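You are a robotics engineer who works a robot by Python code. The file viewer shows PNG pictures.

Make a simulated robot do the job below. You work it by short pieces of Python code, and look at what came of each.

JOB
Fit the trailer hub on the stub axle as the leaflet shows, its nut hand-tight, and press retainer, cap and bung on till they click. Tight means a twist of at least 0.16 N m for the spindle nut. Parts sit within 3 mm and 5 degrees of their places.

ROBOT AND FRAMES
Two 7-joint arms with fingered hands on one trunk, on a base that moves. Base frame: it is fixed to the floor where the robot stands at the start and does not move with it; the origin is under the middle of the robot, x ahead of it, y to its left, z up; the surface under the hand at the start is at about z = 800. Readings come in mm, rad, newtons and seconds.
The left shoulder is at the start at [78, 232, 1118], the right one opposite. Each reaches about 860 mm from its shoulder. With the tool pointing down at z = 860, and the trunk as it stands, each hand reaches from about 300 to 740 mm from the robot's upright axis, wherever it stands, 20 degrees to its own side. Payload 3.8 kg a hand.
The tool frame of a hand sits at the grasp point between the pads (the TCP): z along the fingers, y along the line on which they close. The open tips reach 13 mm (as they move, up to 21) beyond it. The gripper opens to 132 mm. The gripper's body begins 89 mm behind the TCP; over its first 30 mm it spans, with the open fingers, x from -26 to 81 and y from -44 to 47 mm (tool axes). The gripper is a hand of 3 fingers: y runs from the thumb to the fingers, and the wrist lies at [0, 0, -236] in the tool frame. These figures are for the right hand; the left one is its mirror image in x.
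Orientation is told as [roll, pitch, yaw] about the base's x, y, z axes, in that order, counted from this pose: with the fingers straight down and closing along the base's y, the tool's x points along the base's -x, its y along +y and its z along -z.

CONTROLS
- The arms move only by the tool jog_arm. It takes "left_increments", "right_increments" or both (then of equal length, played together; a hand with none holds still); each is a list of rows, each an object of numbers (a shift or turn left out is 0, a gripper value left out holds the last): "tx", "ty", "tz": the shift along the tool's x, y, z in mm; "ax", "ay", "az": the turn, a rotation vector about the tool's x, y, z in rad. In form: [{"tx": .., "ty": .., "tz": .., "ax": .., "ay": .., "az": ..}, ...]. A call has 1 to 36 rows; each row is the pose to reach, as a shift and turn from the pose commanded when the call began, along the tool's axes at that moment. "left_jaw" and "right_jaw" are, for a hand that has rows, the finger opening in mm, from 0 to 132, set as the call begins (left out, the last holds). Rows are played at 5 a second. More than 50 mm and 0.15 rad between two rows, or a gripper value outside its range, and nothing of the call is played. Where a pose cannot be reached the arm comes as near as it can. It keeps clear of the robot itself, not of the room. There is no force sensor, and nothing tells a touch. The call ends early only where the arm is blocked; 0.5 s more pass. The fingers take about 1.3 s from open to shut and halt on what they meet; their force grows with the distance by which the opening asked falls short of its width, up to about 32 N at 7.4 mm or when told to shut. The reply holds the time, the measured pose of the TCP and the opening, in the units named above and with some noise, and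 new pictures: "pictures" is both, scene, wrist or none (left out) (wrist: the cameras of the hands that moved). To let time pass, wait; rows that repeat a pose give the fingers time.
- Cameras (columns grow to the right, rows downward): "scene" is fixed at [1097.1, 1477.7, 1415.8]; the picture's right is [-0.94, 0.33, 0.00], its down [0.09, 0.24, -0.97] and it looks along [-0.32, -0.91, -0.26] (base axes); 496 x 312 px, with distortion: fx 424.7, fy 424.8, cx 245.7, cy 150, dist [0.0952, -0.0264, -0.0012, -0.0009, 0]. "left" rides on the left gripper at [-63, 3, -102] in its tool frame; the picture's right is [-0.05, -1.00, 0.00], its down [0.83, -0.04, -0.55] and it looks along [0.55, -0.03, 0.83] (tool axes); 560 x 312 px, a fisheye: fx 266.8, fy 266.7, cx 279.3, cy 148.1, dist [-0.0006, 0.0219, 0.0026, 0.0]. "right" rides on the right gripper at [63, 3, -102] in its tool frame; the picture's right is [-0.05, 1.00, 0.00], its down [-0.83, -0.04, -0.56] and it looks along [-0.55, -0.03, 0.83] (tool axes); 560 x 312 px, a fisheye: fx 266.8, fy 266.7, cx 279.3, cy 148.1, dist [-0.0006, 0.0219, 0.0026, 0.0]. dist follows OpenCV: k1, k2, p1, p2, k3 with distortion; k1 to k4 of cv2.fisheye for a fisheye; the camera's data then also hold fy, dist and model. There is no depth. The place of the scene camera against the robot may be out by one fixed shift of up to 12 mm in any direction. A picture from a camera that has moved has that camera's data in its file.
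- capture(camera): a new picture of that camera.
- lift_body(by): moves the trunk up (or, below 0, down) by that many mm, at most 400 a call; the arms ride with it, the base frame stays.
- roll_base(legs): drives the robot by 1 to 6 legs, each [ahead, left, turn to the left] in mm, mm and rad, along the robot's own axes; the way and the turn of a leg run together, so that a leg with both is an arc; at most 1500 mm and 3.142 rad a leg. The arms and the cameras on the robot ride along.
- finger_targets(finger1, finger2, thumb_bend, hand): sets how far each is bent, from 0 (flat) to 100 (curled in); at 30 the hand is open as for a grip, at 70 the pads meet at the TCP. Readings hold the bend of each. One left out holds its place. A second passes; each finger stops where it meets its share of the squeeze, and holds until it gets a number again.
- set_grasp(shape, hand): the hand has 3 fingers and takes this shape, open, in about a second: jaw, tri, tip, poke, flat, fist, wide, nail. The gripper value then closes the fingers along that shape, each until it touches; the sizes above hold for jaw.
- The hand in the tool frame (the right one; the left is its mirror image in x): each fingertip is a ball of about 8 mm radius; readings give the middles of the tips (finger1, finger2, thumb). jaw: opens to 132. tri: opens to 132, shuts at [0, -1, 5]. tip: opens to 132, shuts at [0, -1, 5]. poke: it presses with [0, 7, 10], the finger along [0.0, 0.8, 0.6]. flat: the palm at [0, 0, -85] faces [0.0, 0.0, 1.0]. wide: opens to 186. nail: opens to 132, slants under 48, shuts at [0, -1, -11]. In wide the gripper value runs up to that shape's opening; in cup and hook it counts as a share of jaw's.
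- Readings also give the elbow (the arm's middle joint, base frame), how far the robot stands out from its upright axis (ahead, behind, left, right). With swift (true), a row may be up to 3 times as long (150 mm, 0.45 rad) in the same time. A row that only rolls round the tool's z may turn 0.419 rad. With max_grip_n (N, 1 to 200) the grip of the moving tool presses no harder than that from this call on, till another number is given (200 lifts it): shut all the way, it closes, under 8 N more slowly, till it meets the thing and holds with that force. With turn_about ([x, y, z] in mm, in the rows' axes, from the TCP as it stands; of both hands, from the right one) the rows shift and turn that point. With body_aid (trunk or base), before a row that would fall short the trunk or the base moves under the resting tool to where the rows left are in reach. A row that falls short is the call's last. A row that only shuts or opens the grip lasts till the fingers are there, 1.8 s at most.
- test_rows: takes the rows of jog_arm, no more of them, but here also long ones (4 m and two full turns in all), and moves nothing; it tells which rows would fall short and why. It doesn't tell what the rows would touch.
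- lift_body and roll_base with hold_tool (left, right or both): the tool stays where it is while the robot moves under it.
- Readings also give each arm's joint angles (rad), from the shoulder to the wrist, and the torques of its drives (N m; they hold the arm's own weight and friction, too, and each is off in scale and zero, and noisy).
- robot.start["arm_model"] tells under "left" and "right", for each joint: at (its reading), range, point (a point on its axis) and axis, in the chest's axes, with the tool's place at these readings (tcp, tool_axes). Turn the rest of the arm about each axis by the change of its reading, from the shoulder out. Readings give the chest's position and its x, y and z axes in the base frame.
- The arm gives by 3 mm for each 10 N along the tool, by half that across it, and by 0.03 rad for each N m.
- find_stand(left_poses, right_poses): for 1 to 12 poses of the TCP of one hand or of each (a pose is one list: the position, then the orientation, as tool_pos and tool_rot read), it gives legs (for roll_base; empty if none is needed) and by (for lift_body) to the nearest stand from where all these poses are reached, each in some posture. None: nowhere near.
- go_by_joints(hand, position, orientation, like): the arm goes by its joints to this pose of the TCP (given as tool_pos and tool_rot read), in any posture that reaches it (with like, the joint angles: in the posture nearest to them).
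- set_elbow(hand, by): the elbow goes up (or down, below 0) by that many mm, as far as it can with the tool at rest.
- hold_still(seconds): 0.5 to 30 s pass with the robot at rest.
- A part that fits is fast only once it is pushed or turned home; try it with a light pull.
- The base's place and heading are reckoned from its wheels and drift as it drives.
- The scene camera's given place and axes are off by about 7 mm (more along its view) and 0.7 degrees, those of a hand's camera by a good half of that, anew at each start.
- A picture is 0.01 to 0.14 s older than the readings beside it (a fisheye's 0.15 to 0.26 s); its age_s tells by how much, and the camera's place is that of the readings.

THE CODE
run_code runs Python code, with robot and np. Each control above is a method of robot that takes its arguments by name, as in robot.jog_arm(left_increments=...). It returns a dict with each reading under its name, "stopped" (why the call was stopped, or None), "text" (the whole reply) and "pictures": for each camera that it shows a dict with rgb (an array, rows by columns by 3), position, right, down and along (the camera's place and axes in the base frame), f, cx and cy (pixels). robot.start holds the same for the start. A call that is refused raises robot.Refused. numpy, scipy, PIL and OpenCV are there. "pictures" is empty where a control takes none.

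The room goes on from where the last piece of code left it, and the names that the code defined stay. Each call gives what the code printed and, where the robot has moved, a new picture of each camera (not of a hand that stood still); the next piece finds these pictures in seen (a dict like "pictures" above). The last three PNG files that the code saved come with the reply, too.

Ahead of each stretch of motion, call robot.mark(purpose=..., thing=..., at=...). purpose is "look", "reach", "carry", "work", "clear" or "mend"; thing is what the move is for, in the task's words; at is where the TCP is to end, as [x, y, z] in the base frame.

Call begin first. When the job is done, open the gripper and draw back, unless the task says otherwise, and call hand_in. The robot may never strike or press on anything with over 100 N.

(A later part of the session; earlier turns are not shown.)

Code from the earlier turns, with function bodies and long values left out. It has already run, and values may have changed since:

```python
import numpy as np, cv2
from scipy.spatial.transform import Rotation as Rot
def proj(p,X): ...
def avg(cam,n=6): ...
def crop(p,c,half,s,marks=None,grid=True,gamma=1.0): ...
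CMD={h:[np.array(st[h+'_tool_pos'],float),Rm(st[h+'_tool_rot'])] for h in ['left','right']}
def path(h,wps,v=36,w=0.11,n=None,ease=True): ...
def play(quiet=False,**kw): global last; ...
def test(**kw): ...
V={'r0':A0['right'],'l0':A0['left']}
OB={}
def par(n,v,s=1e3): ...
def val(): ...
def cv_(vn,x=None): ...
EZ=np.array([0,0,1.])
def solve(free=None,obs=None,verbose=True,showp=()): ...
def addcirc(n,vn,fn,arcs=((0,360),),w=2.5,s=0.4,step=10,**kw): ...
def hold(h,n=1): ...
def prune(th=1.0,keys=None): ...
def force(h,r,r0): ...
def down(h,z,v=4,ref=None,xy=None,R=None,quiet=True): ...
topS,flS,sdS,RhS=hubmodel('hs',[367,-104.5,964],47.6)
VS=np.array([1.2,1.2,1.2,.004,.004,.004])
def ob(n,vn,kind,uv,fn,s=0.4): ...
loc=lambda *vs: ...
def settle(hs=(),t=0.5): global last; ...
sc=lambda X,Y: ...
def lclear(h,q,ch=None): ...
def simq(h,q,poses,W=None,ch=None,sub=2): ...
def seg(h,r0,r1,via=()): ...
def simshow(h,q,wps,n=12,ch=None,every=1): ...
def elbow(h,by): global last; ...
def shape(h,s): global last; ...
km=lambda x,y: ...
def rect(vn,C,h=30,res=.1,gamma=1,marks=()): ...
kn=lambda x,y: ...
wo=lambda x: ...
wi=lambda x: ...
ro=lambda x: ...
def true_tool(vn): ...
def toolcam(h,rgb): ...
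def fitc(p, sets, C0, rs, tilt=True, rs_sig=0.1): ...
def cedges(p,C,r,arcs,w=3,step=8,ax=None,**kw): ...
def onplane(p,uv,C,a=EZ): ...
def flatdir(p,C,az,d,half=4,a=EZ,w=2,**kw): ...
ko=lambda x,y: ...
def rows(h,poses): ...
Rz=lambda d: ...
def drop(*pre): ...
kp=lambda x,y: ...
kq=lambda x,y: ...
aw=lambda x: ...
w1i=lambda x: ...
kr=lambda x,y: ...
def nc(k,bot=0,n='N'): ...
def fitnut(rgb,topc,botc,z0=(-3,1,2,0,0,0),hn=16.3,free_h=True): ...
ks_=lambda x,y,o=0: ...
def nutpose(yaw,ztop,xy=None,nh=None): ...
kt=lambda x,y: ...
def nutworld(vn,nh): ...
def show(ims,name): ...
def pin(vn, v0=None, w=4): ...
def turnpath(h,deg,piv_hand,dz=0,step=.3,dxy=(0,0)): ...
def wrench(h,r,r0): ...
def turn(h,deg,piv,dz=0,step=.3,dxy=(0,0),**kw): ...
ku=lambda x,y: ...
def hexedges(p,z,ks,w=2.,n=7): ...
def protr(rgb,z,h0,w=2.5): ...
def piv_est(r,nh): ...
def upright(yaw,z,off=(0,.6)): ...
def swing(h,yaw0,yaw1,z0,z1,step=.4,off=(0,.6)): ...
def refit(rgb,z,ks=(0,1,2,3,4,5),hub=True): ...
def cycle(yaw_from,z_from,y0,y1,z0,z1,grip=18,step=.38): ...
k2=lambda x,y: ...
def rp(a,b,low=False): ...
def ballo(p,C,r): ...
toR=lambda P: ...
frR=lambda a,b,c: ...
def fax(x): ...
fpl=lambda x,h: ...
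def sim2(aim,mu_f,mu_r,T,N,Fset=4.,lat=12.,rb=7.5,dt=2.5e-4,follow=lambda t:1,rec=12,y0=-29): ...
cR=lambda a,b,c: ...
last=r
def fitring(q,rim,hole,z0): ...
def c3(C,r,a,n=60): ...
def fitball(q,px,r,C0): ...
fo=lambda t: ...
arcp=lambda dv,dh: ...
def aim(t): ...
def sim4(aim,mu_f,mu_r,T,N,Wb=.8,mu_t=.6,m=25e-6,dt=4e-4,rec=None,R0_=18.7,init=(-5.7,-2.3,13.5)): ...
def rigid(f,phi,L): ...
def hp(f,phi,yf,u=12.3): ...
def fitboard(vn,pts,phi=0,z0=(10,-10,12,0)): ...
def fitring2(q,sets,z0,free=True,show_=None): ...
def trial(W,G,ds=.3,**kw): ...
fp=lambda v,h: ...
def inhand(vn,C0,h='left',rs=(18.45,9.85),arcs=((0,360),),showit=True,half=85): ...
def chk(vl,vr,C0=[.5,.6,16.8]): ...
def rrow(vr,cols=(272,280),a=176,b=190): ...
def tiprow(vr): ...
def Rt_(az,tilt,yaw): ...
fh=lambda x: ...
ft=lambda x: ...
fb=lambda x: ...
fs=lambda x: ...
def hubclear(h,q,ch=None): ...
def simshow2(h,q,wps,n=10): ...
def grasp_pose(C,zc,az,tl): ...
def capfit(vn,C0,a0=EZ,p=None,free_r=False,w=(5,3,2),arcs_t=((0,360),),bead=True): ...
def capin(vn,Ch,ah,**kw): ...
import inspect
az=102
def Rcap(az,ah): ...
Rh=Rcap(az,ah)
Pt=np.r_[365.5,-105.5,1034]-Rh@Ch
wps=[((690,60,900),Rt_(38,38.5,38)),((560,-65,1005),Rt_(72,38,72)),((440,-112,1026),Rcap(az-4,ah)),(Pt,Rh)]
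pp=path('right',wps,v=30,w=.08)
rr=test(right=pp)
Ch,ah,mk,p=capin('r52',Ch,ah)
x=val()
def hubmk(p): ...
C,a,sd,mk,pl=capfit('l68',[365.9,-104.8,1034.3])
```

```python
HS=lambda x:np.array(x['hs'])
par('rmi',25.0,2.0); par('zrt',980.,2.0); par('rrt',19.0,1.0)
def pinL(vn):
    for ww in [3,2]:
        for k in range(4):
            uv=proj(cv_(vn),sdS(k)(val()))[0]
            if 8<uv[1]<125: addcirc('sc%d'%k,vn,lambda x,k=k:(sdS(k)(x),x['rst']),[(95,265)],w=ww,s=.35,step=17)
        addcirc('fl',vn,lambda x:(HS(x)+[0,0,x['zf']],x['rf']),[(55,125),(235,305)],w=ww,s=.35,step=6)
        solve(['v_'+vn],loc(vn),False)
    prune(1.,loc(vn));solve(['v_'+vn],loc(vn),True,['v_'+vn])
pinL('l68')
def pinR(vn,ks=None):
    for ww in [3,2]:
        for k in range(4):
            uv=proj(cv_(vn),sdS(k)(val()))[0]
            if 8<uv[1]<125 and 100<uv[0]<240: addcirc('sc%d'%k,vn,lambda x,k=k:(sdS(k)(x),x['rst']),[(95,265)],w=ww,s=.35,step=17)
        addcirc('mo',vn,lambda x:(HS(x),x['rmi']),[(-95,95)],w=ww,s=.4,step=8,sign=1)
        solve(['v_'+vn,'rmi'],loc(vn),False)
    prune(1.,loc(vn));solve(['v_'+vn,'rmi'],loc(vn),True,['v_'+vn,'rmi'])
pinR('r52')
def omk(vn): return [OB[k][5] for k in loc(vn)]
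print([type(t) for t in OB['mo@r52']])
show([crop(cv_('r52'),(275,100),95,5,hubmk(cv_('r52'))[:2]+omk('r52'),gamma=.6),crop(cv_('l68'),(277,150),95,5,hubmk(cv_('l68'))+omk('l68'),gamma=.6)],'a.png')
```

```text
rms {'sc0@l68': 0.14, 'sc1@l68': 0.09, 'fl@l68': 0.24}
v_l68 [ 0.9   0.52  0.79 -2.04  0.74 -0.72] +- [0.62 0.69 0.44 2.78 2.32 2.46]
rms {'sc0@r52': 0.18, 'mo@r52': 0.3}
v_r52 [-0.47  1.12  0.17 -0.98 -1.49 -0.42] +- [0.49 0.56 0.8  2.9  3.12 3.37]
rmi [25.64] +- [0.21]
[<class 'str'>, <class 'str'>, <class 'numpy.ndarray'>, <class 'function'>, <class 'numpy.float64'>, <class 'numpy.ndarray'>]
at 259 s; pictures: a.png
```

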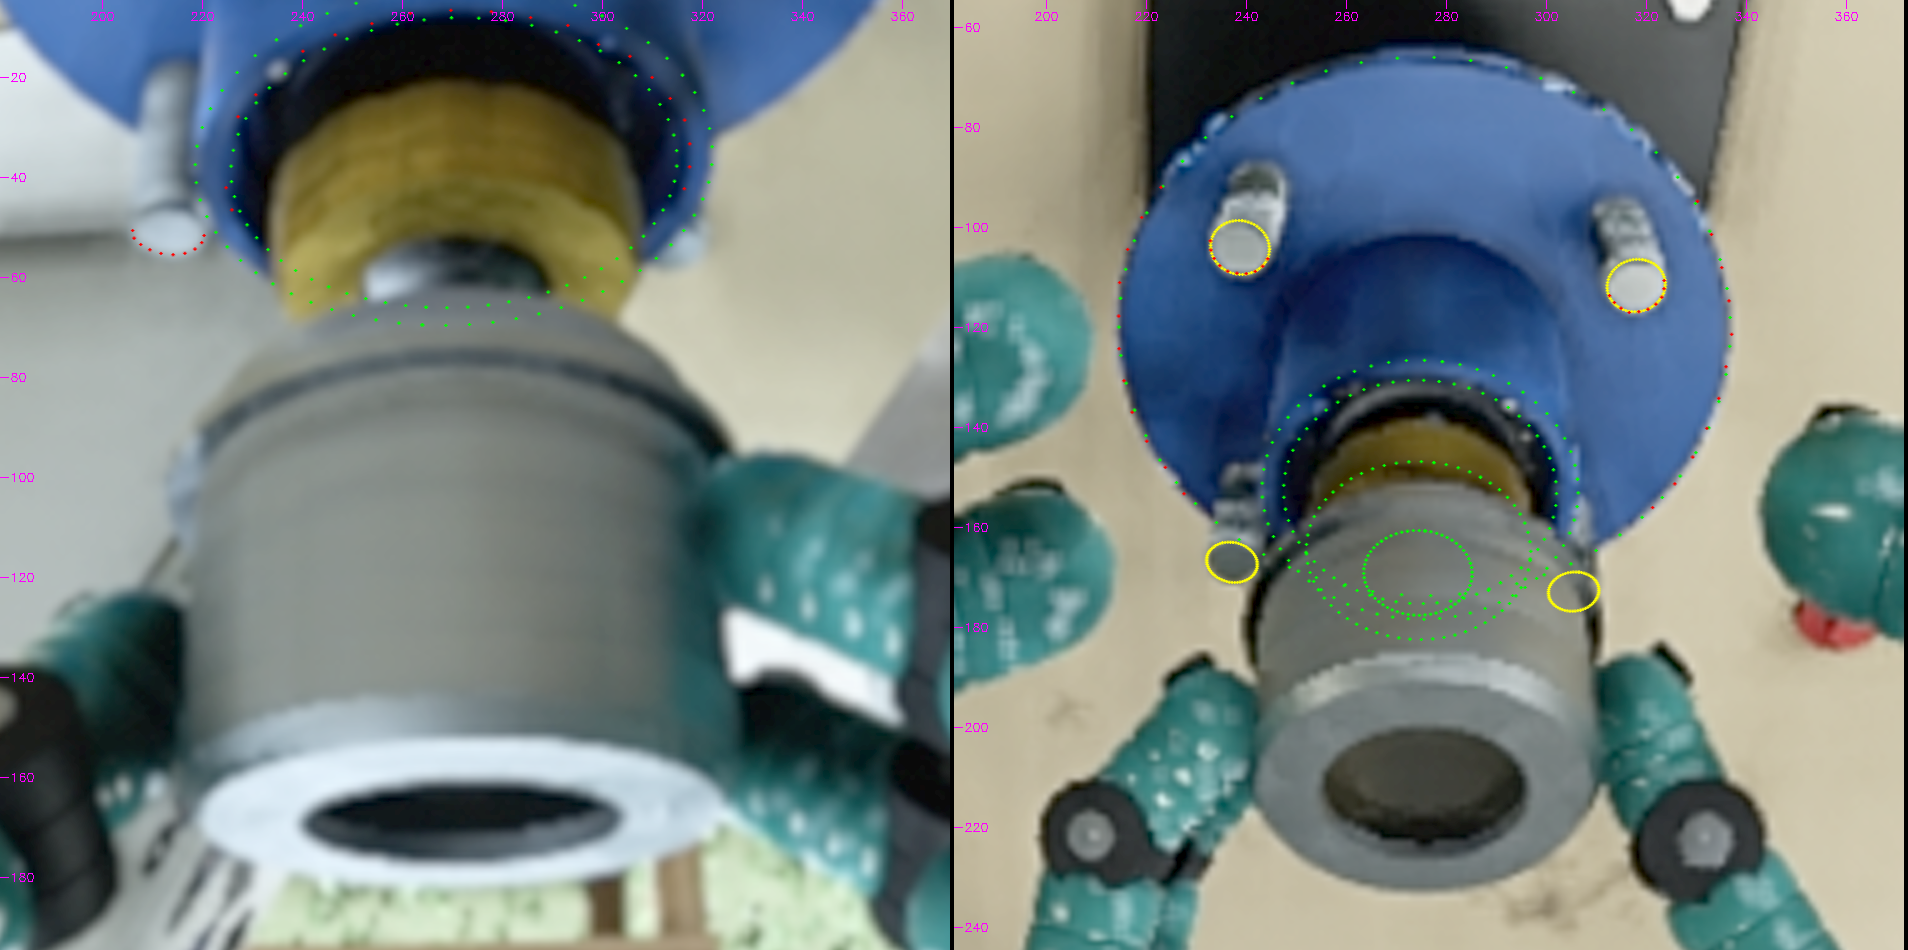

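```python
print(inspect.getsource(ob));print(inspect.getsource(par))
par('cC',np.array([365.5,-104.5,1034.5]),np.array([5,5,5.]));par('cT',np.zeros(2),np.array([.06,.06]))
par('c_rh',13.95,1.0);par('c_rt',23.1,1.0);par('c_rb',27.8,1.0);par('c_db',31.5,1.5);par('c_rs',23.3,1.5);par('c_H',40.4,1.0);par('c_rbody',24.6,1.0);par('c_dbb',33.5,1.5)
cA=lambda x:np.array([x['cT'][0],x['cT'][1],1])/np.sqrt(1+x['cT'][0]**2+x['cT'][1]**2)
def capobs(vr,vl,ww):
    for vn in (vr,vl):
        if vn is None: continue
        addcirc('ch',vn,lambda x:(x['cC'],x['c_rh'],cA(x)),[(0,350)],w=ww,s=.3,step=12)
    if vr:
        addcirc('ct',vr,lambda x:(x['cC'],x['c_rt'],cA(x)),[(-75,75)],w=min(ww,2),s=.3,step=10,sign=-1)
        addcirc('cb',vr,lambda x:(x['cC']-cA(x)*x['c_db'],x['c_rb'],cA(x)),[(-50,50)],w=min(ww,2),s=.4,step=8,sign=-1)
    if vl:
        addcirc('ct',vl,lambda x:(x['cC'],x['c_rt'],cA(x)),[(-50,40)],w=min(ww,2),s=.3,step=10,sign=1)
for ww in [3,2]:
    capobs('r52','l68',ww)
    fr=['cC','cT','c_rh','c_rt','c_rb','c_db','v_r52','v_l68','rmi']
    solve(fr,loc('r52','l68'),ww==2,fr)
def capmk(p):
    x=val();a=cA(x);C=x['cC']
    return [(proj(p,c3(C-a*d,r_,a)),(0,255,0)) for d,r_ in [(0,x['c_rh']),(0,x['c_rt']),(x['c_db'],x['c_rb']),(x['c_H'],x['c_rs'])]]
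show([crop(cv_('r52'),(275,110),80,6,capmk(cv_('r52'))+omk('r52'),gamma=.6),crop(cv_('l68'),(277,180),60,8,capmk(cv_('l68'))+omk('l68'),gamma=.6)],'a.png')
```

```text
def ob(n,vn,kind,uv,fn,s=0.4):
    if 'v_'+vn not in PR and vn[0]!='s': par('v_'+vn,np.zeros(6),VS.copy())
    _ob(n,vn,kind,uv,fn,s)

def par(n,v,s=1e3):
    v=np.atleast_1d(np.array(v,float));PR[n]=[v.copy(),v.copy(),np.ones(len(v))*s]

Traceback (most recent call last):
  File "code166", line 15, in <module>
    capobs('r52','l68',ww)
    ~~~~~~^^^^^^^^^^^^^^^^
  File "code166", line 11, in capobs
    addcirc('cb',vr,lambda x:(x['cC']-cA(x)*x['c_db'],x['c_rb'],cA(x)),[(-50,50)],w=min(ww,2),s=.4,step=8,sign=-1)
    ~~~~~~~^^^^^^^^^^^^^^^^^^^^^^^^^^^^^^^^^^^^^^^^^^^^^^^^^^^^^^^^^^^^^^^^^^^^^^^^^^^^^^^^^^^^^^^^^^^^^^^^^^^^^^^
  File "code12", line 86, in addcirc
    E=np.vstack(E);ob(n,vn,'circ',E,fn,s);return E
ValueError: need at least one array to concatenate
at 259 s; pictures: none, as the robot has not moved
```

```python
par('c_db',29.5,2.5);par('c_dbb',32.,2.5)
def tryc(*a,**k):
    try: return addcirc(*a,**k)
    except ValueError: print('no edges',a[0],a[1])
def capobs(vr,vl,ww,spig=True):
    for vn in (vr,vl):
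        if vn is None: continue
        tryc('ch',vn,lambda x:(x['cC'],x['c_rh'],cA(x)),[(0,350)],w=ww,s=.3,step=12)
    if vr:
        tryc('ct',vr,lambda x:(x['cC'],x['c_rt'],cA(x)),[(-75,75)],w=min(ww,2),s=.3,step=10,sign=-1)
        tryc('cb',vr,lambda x:(x['cC']-cA(x)*x['c_db'],x['c_rb'],cA(x)),[(-55,55)],w=ww+1,s=.4,step=7,sign=-1,thr=2)
        tryc('cbb',vr,lambda x:(x['cC']-cA(x)*x['c_dbb'],x['c_rb'],cA(x)),[(-45,45)],w=ww+1,s=.4,step=7,sign=1,thr=2)
        if spig: tryc('cs',vr,lambda x:(x['cC']-cA(x)*x['c_H'],x['c_rs'],cA(x)),[(-70,70)],w=ww+1,s=.5,step=7,thr=2)
    if vl:
        tryc('ct',vl,lambda x:(x['cC'],x['c_rt'],cA(x)),[(-50,40)],w=min(ww,2),s=.3,step=10,sign=1)
        if spig: tryc('cs',vl,lambda x:(x['cC']-cA(x)*x['c_H'],x['c_rs'],cA(x)),[(-60,60)],w=ww,s=.5,step=7,thr=2)
for ww in [3,2,1.5]:
    capobs('r52','l68',ww)
    fr=['cC','cT','c_rh','c_rt','c_rb','c_db','c_dbb','c_H','c_rs','v_r52','v_l68','rmi']
    solve(fr,loc('r52','l68'),ww==1.5,fr if ww==1.5 else ())
def capmk(p):
    x=val();a=cA(x);C=x['cC']
    return [(proj(p,c3(C-a*d,r_,a)),(0,255,0)) for d,r_ in [(0,x['c_rh']),(0,x['c_rt']),(x['c_db'],x['c_rb']),(x['c_H'],x['c_rs'])]]
show([crop(cv_('r52'),(275,110),80,6,capmk(cv_('r52'))+omk('r52'),gamma=.6),crop(cv_('l68'),(277,180),60,8,capmk(cv_('l68'))+omk('l68'),gamma=.6)],'a.png')
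```

```text
rms {'sc0@l68': 0.14, 'sc1@l68': 0.08, 'fl@l68': 0.23, 'sc0@r52': 0.18, 'mo@r52': 0.31, 'ch@r52': 0.34, 'ch@l68': 0.36, 'ct@r52': 0.18, 'cb@r52': 0.41, 'cbb@r52': 0.4, 'cs@r52': 0.55, 'ct@l68': 0.16, 'cs@l68': 0.46}
cC [ 366.42 -103.89 1035.52] +- [0.21 0.23 0.24]
cT [ 0.03 -0.04] +- [0. 0.]
c_rh [14.15] +- [0.08]
c_rt [23.04] +- [0.11]
c_rb [26.06] +- [0.37]
c_db [30.11] +- [0.34]
c_dbb [32.41] +- [0.34]
c_H [40.14] +- [0.35]
c_rs [23.77] +- [0.25]
v_r52 [-0.49  1.38 -0.38 -0.57 -0.68 -0.91] +- [0.42 0.47 0.45 2.7  2.87 2.69]
v_l68 [ 1.03  0.42  0.91 -2.35  0.27 -1.06] +- [0.51 0.65 0.42 2.63 2.03 2.13]
rmi [25.77] +- [0.16]
at 259 s; pictures: a.png
```

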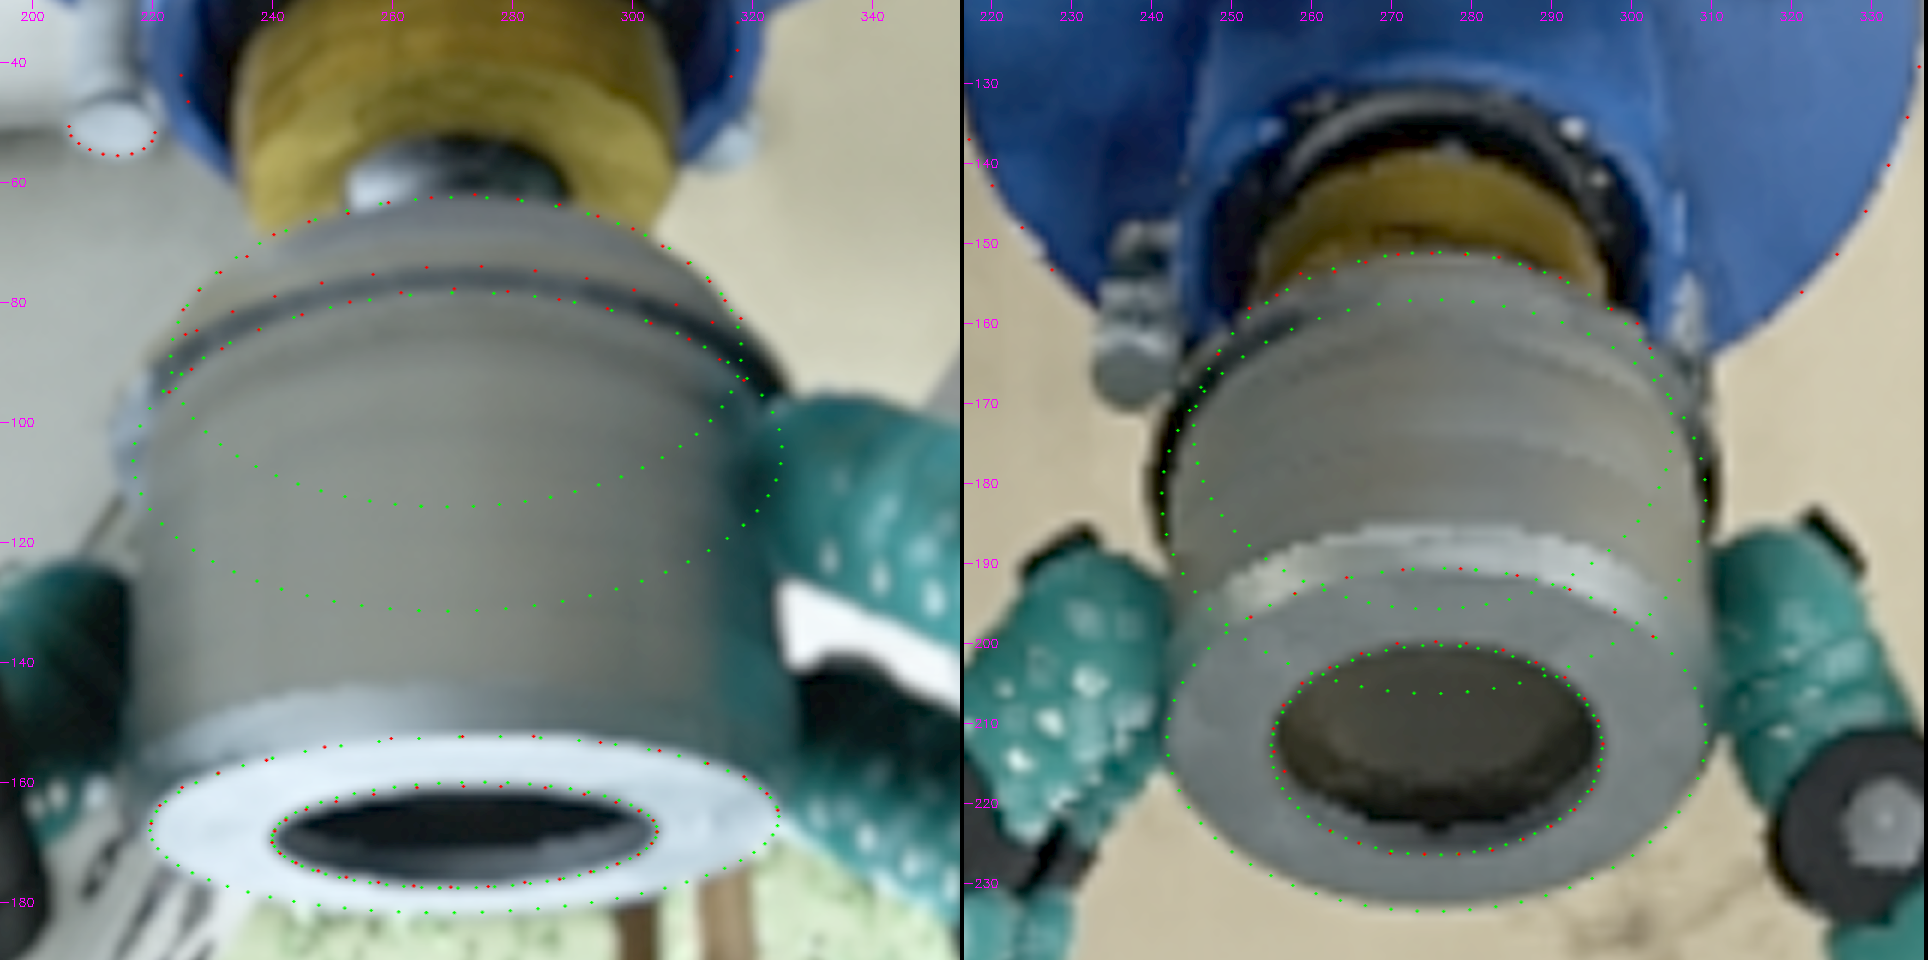

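```python
x=val();print(x['cC'],x['cT'].round(4)*57.3)
def capmove(ztop,xy=(364.55,-104.95),gain=1.0):
    x=val();a=cA(x);Q=Rot.from_rotvec(gain*np.cross(a,EZ)).as_matrix()
    d=x['cC']-CMD['right'][0]
    return np.r_[xy,ztop]-Q@d,Q@CMD['right'][1]
P1,R1=capmove(1026);P2=P1-[0,0,16]
print(P1,P2)
robot.mark(purpose='carry',thing='cap',at=[float(v) for v in P2-[0,0,10]])
r=play(right=path('right',[(P1,R1),(P2,R1)],v=6,w=.03))
ref=settle(['right'])
def caplook(vr,vl,ztop,spig=True,mouth=True,xy=(364.55,-104.95),prev=None):
    V[vr]=avg('right');V[vl]=avg('left')
    for vn in [vr,vl]: par('v_'+vn,np.zeros(6),VS.copy())
    pinL(vl)
    par('cC',np.r_[xy,ztop],np.array([5,5,5.]));par('cT',np.zeros(2),np.array([.06,.06]))
    for ww in [4,2,1.5]:
        capobs(vr,vl,ww,spig)
        solve(['cC','cT','v_'+vr,'v_'+vl],loc(vr,vl),ww==1.5,['cC','v_'+vr] if ww==1.5 else ())
    x=val();print('tilt°',np.degrees(x['cT']).round(2),'bottom',x['cC']-cA(x)*x['c_H'])
    pr,pl=cv_(vr),cv_(vl)
    show([crop(pr,(275,110),80,6,capmk(pr)+hubmk(pr)[:1]+hubmk(pr)[5:]+omk(vr),gamma=.6),crop(pl,(277,160),60,8,capmk(pl)+omk(vl),gamma=.6)],'a.png')
caplook('r53','l69',1010)
```

```text
[ 366.42 -103.89 1035.52] [ 1.52 -2.06]
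[ 365.13 -109.6  1011.44] [ 365.13 -109.6   995.44]
right pos [ 364.  -109.1  994.4] err [-1.13  0.5  -1.04] rpy° [ -0.4  -35.01 102.04] w 44.1 bend [58.0, 57.0, 56.0]
   q [1.813, 1.531, -1.11, 2.248, -0.925, 1.098, 0.869] tq [10.51, 3.91, 5.98, -1.33, 0.33, -0.44, 0.04] elb [247.7, -505.0, 1174.8]
   t 260.8 stopped None chest [34.4, -1.1, 1100.0]
right pos [ 364.3 -109.   994.5] err [-0.83  0.6  -0.94] rpy° [ -0.4  -35.01 102.04] w 44.1 bend [58.0, 57.0, 56.0]
   q [1.813, 1.531, -1.108, 2.248, -0.925, 1.1, 0.871] tq [10.9, 4.02, 5.84, -1.64, 0.33, -0.41, -0.02] elb [247.7, -505.0, 1174.8]
   t 261.3 stopped None chest [34.7, -1.0, 1099.9]
rms {'sc0@l69': 0.17, 'sc1@l69': 0.13, 'fl@l69': 0.32}
v_l69 [ 0.69  0.52  0.56 -1.29  1.68  1.04] +- [0.62 0.69 0.45 2.78 2.32 2.49]
rms {'sc0@l69': 0.17, 'sc1@l69': 0.13, 'fl@l69': 0.32, 'ch@r53': 0.4, 'ch@l69': 0.48, 'ct@r53': 0.23, 'cb@r53': 0.48, 'cbb@r53': 0.35, 'cs@r53': 0.52, 'ct@l69': 0.32, 'cs@l69': 0.85}
cC [ 364.26 -105.05 1008.31] +- [0.27 0.5  0.66]
v_r53 [ 0.13  0.08 -0.47 -1.6  -1.17 -3.67] +- [0.5  0.82 0.32 3.37 3.72 3.83]
tilt° [-0.56  0.32] bottom [ 364.65 -105.28  968.17]
at 261 s; pictures: scene, right, a.png
```

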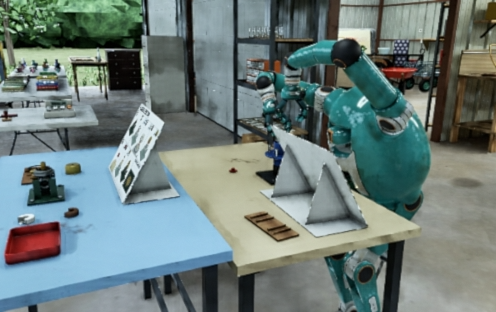

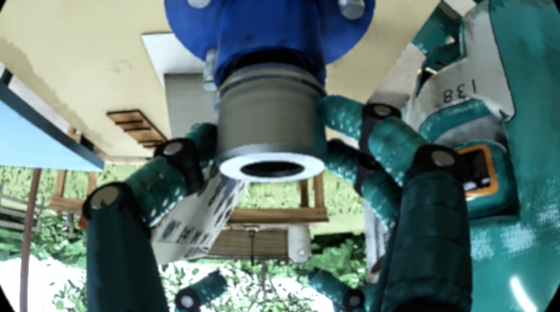

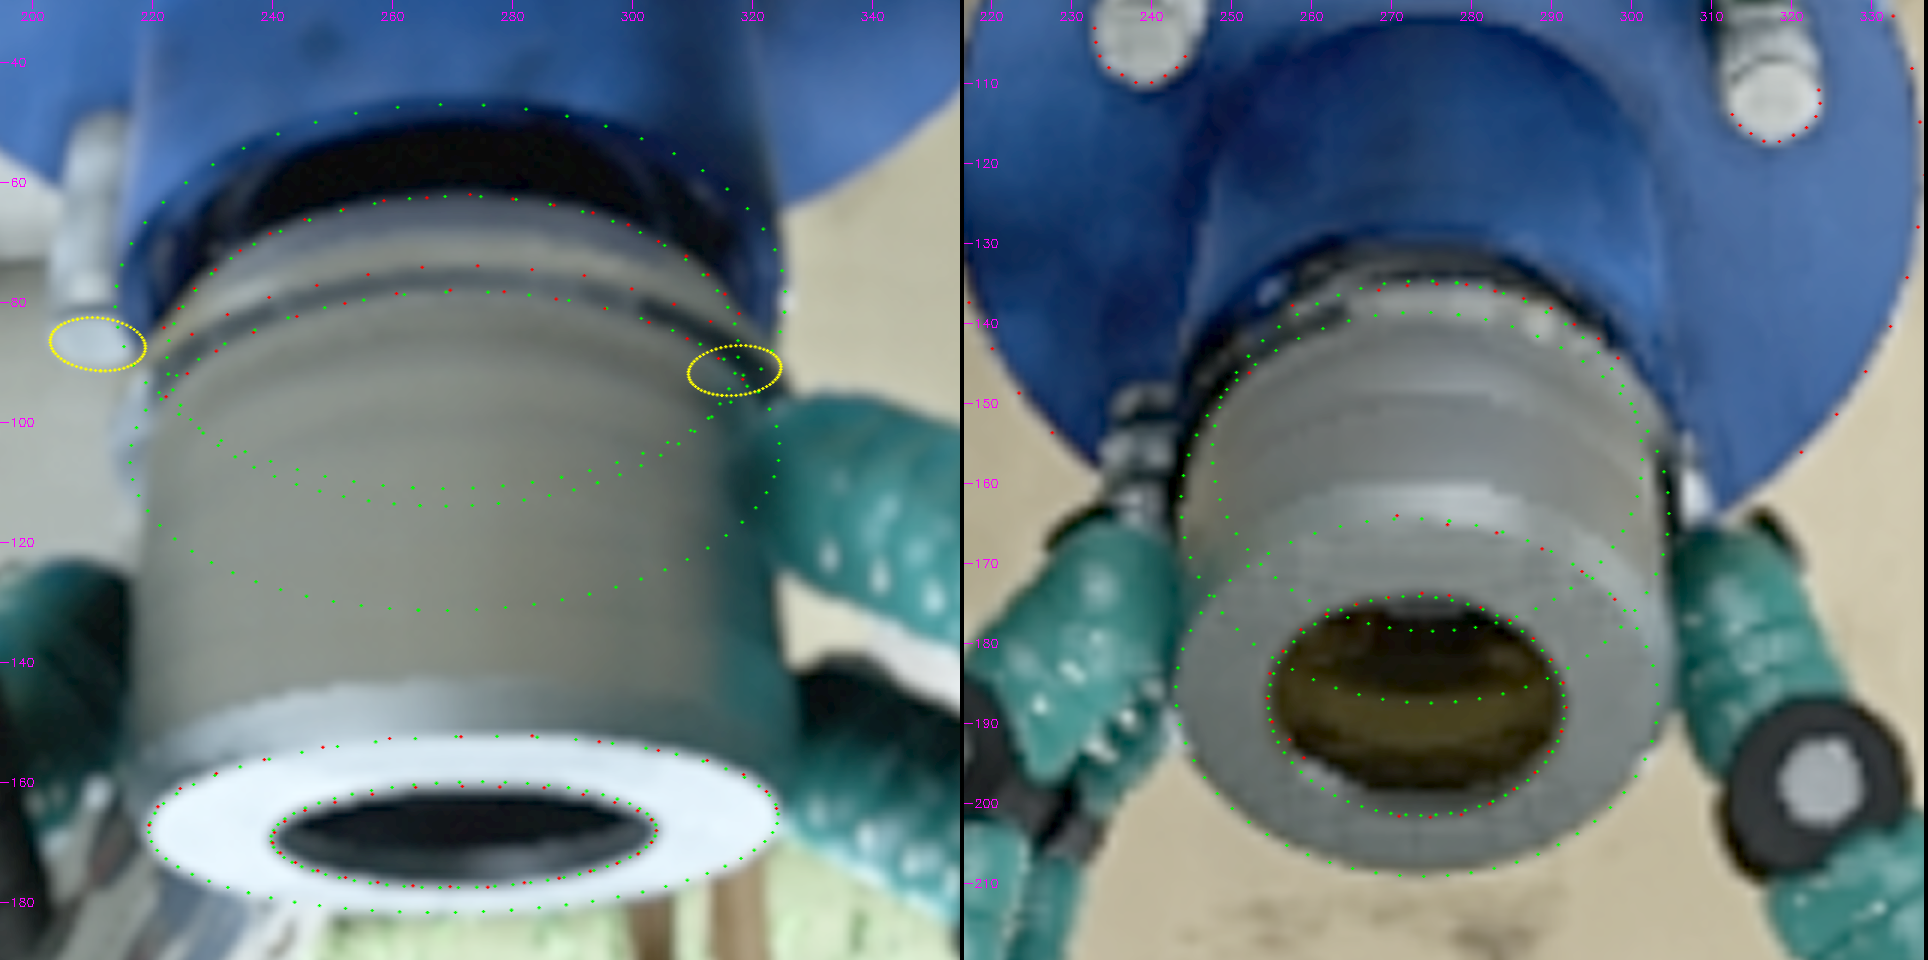

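```python
robot.mark(purpose='work',thing='cap',at=[365.1,-109.4,980.0])
F,e=down('right',988.5,v=2.5,ref=ref,xy=(365.1,-109.4))
F,e=down('right',985.5,v=1.5,ref=ref)
settle(['right'])
print(force('right',last,ref))
caplook('r54','l70',999.5,spig=False)
```

```text
z 988.5 err [-1.  -0.9 -0.5] F [-0.  -0.9  1.1] w 44.1 rpy [ -0.5 -35.  102. ] 
z 985.5 err [ 0.  -0.8 -0.8] F [ 0.  -0.8  1. ] w 44.1 rpy [ -0.4 -35.  102. ] 
right pos [ 365.1 -110.1  984.7] err [ 0.  -0.7 -0.8] rpy° [ -0.4  -35.01 102.04] w 44.1 bend [58.0, 57.0, 56.0]
   q [1.792, 1.529, -1.119, 2.257, -0.948, 1.08, 0.864] tq [10.75, 4.41, 5.81, -1.51, 0.34, -0.42, -0.02] elb [247.3, -506.0, 1170.4]
   t 263.7 stopped None chest [34.7, -1.0, 1099.9]
[ 0.06  0.04 -0.03]
rms {'sc0@l70': 0.12, 'sc1@l70': 0.07, 'fl@l70': 0.28}
v_l70 [ 0.83  0.39  0.61 -2.17  0.92 -0.31] +- [0.62 0.69 0.44 2.78 2.32 2.47]
rms {'sc0@l70': 0.12, 'sc1@l70': 0.07, 'fl@l70': 0.28, 'ch@r54': 0.43, 'ch@l70': 0.27, 'ct@r54': 0.23, 'cb@r54': 0.44, 'cbb@r54': 0.41, 'ct@l70': 0.12}
cC [ 364.31 -105.4   998.15] +- [0.26 0.63 0.77]
v_r54 [ 0.82  0.26  1.51 -0.11  1.   -0.4 ] +- [0.49 0.86 0.41 3.86 3.73 3.94]
tilt° [-0.09  0.4 ] bottom [ 364.37 -105.69  958.  ]
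at 264 s; pictures: scene, right, a.png
```

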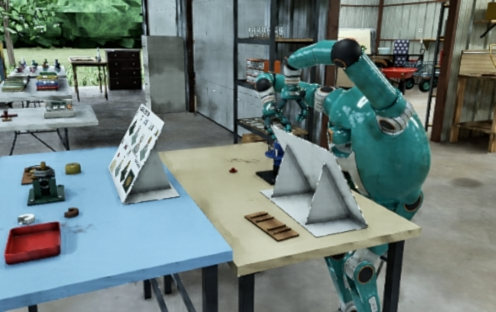

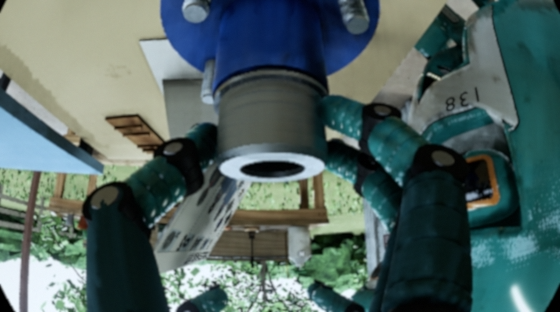

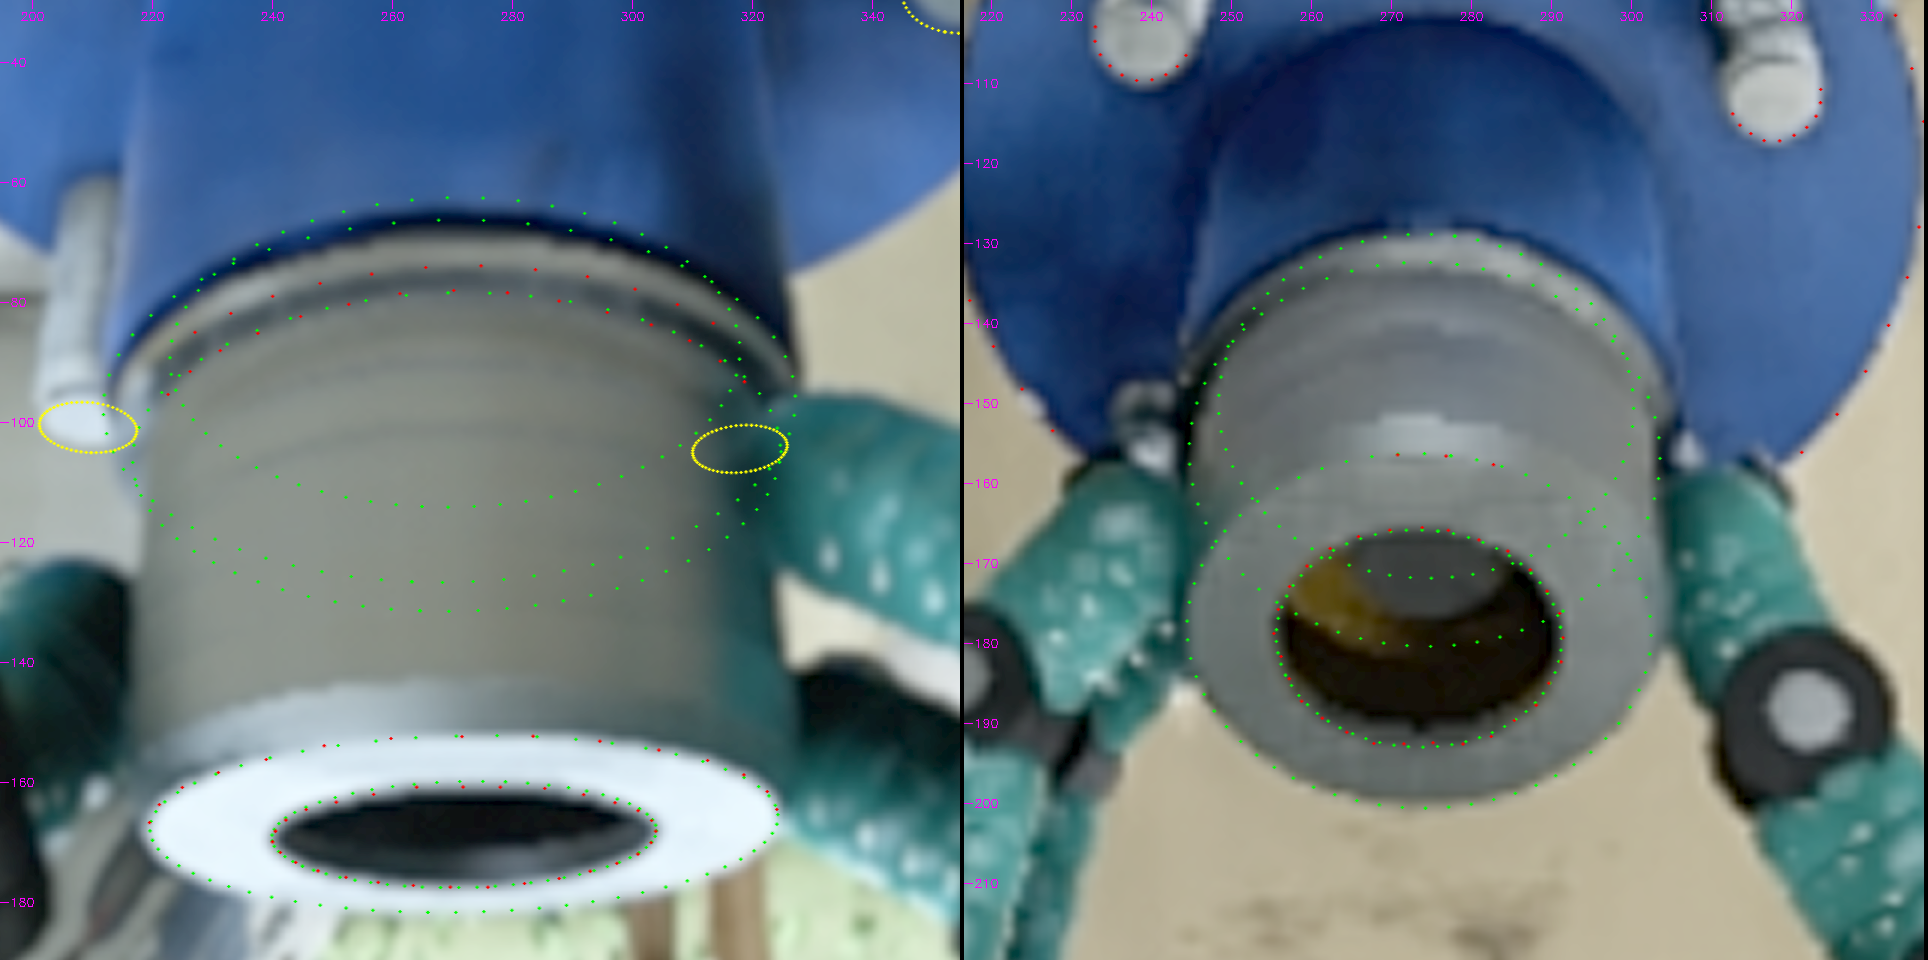

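```python
r=play(right=hold('right',3),right_jaw=0,max_grip_n=30)
ref=settle(['right'])
for z in [983,981,979,977,975]:
    F,e=down('right',z,v=1.5,ref=ref)
    if F[2]>21: break
settle(['right']);print(force('right',last,ref))
caplook('r55','l71',996.,spig=False)
```

```text
right pos [ 365.3 -110.1  984.8] err [ 0.2 -0.7 -0.7] rpy° [ -0.52 -35.01 102.04] w 42.7 bend [58.0, 57.0, 57.0]
   q [1.792, 1.529, -1.119, 2.257, -0.948, 1.08, 0.864] tq [10.61, 4.42, 5.91, -1.26, 0.42, -0.35, -0.01] elb [247.3, -506.0, 1170.4]
   t 264.4 stopped None chest [34.8, -1.0, 1099.9]
right pos [ 365.3 -110.1  984.8] err [ 0.2 -0.7 -0.7] rpy° [ -0.52 -35.01 102.04] w 42.7 bend [58.0, 57.0, 57.0]
   q [1.792, 1.529, -1.119, 2.257, -0.948, 1.08, 0.864] tq [10.63, 4.39, 5.81, -1.23, 0.43, -0.34, -0.02] elb [247.3, -506.0, 1170.4]
   t 264.9 stopped None chest [34.8, -1.0, 1099.9]
z 983.0 err [-0.5 -0.5 -0.2] F [-0.2 -0.   0.2] w 42.7 rpy [ -0.4 -35.  102. ] 
z 981.0 err [ 0.5 -0.3  1.6] F [-1.  -0.9  5.9] w 42.7 rpy [ -0.5 -35.2 101.9] 
z 979.0 err [ 0.5 -0.5  3.4] F [-1.6 -1.8  9.4] w 42.7 rpy [ -0.5 -35.2 101.9] 
z 977.0 err [1.9 0.2 4.3] F [-0.7  0.3 10.7] w 42.9 rpy [ -0.5 -35.3 101.9] 
z 975.0 err [1.9 0.2 6.1] F [-2.2 -2.1 16.6] w 42.9 rpy [ -0.5 -35.4 102.1] 
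right pos [ 367.  -109.2  981.1] err [1.9 0.2 6.1] rpy° [ -0.52 -35.41 102.1 ] w 42.9 bend [58.0, 57.0, 57.0]
   q [1.778, 1.527, -1.119, 2.255, -0.953, 1.07, 0.857] tq [6.42, 3.58, 1.36, -0.29, -1.03, 0.88, -0.07] elb [248.2, -505.5, 1168.5]
   t 268.4 stopped None chest [34.0, -0.9, 1100.0]
[-1.81 -0.89 15.28]
rms {'sc0@l71': 0.29, 'sc1@l71': 0.12, 'fl@l71': 0.26}
v_l71 [-0.15  0.92 -0.43 -2.84 -0.17 -0.31] +- [0.63 0.69 0.45 2.78 2.32 2.5 ]
rms {'sc0@l71': 0.29, 'sc1@l71': 0.12, 'fl@l71': 0.26, 'ch@r55': 0.96, 'ch@l71': 0.47, 'ct@r55': 0.25, 'cb@r55': 1.1, 'cbb@r55': 0.35, 'ct@l71': 0.2}
cC [ 364.74 -106.05  995.15] +- [0.26 0.6  0.77]
v_r55 [-0.07 -0.37  4.3   1.55  0.43  1.32] +- [0.48 0.86 0.4  3.85 3.75 3.91]
tilt° [-2.3  -0.03] bottom [ 366.35 -106.03  955.04]
at 268 s; pictures: scene, right, a.png
```

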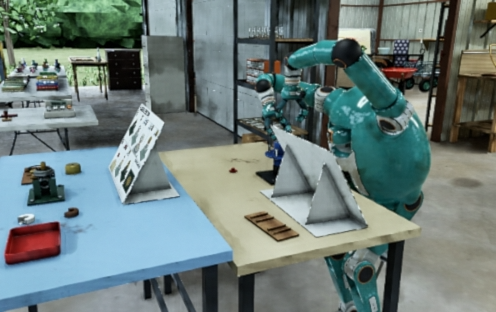

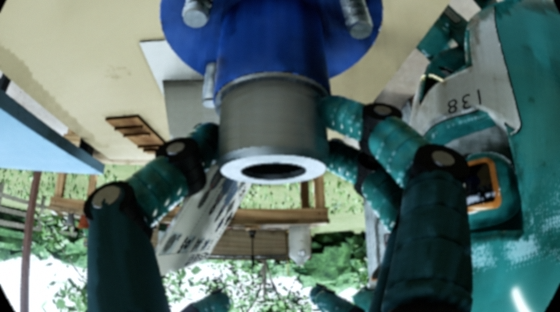

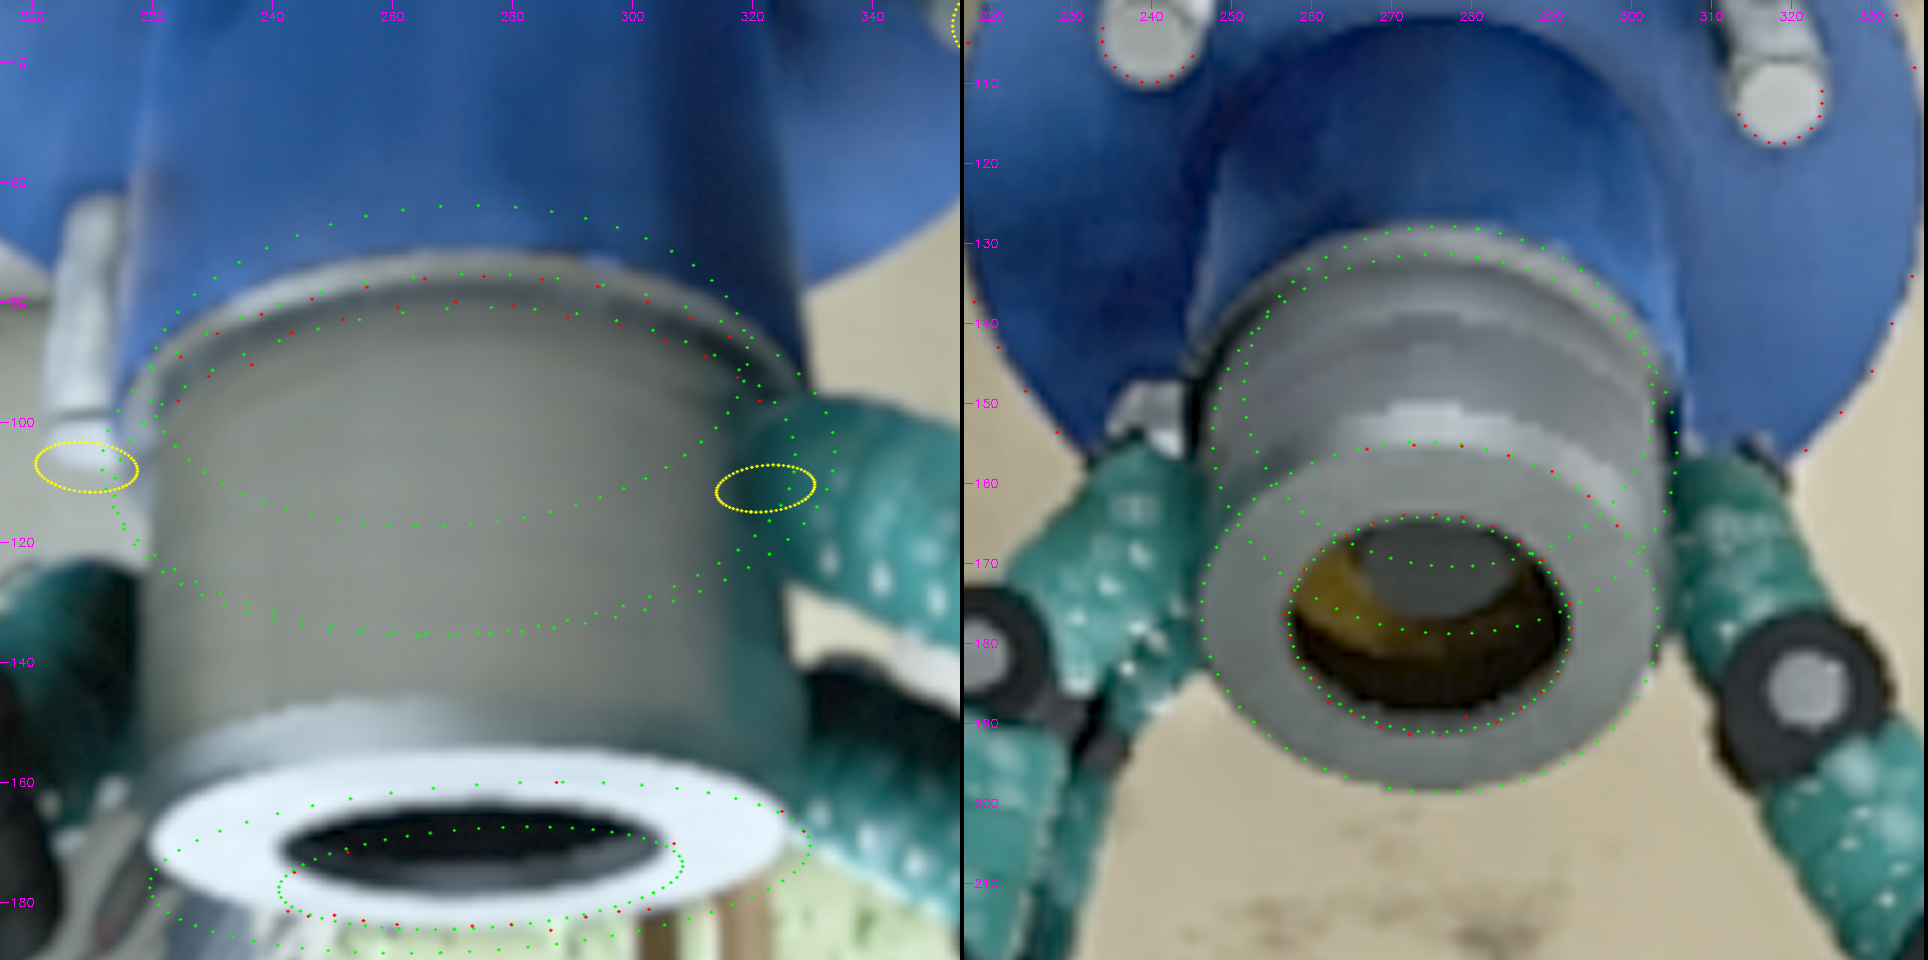

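```python
for z in [972.5,970.5,968.5]:
    F,e=down('right',z,v=1.5,ref=ref)
    if F[2]>27: break
settle(['right']);print(force('right',last,ref))
V['r56']=avg('right');V['l72']=avg('left')
show([crop(V['r56'],(275,110),80,6,gamma=.6),crop(V['l72'],(277,160),60,8,gamma=.6)],'a.png')
```

```text
z 972.5 err [1.8 0.1 8.4] F [-1.8  0.2 20.1] w 43.4 rpy [ -0.6 -35.5 101.9] 
z 970.5 err [ 0.4  1.3 10.9] F [-2.6 -0.8 25.9] w 43.4 rpy [ -0.6 -35.6 102. ] 
z 968.5 err [ 0.5  1.3 12.6] F [-3.1 -1.  30.3] w 43.6 rpy [ -0.6 -35.6 102. ] 
right pos [ 365.6 -108.1  981.1] err [ 0.5  1.3 12.6] rpy° [ -0.57 -35.64 102.04] w 43.6 bend [58.0, 57.0, 57.0]
   q [1.772, 1.529, -1.119, 2.253, -0.951, 1.066, 0.848] tq [2.22, 2.92, -2.85, 0.73, -2.42, 2.37, -0.15] elb [245.5, -506.9, 1164.7]
   t 270.7 stopped None chest [33.1, 0.2, 1099.5]
[-2.8  -0.27 29.57]
at 271 s; pictures: scene, a.png
```

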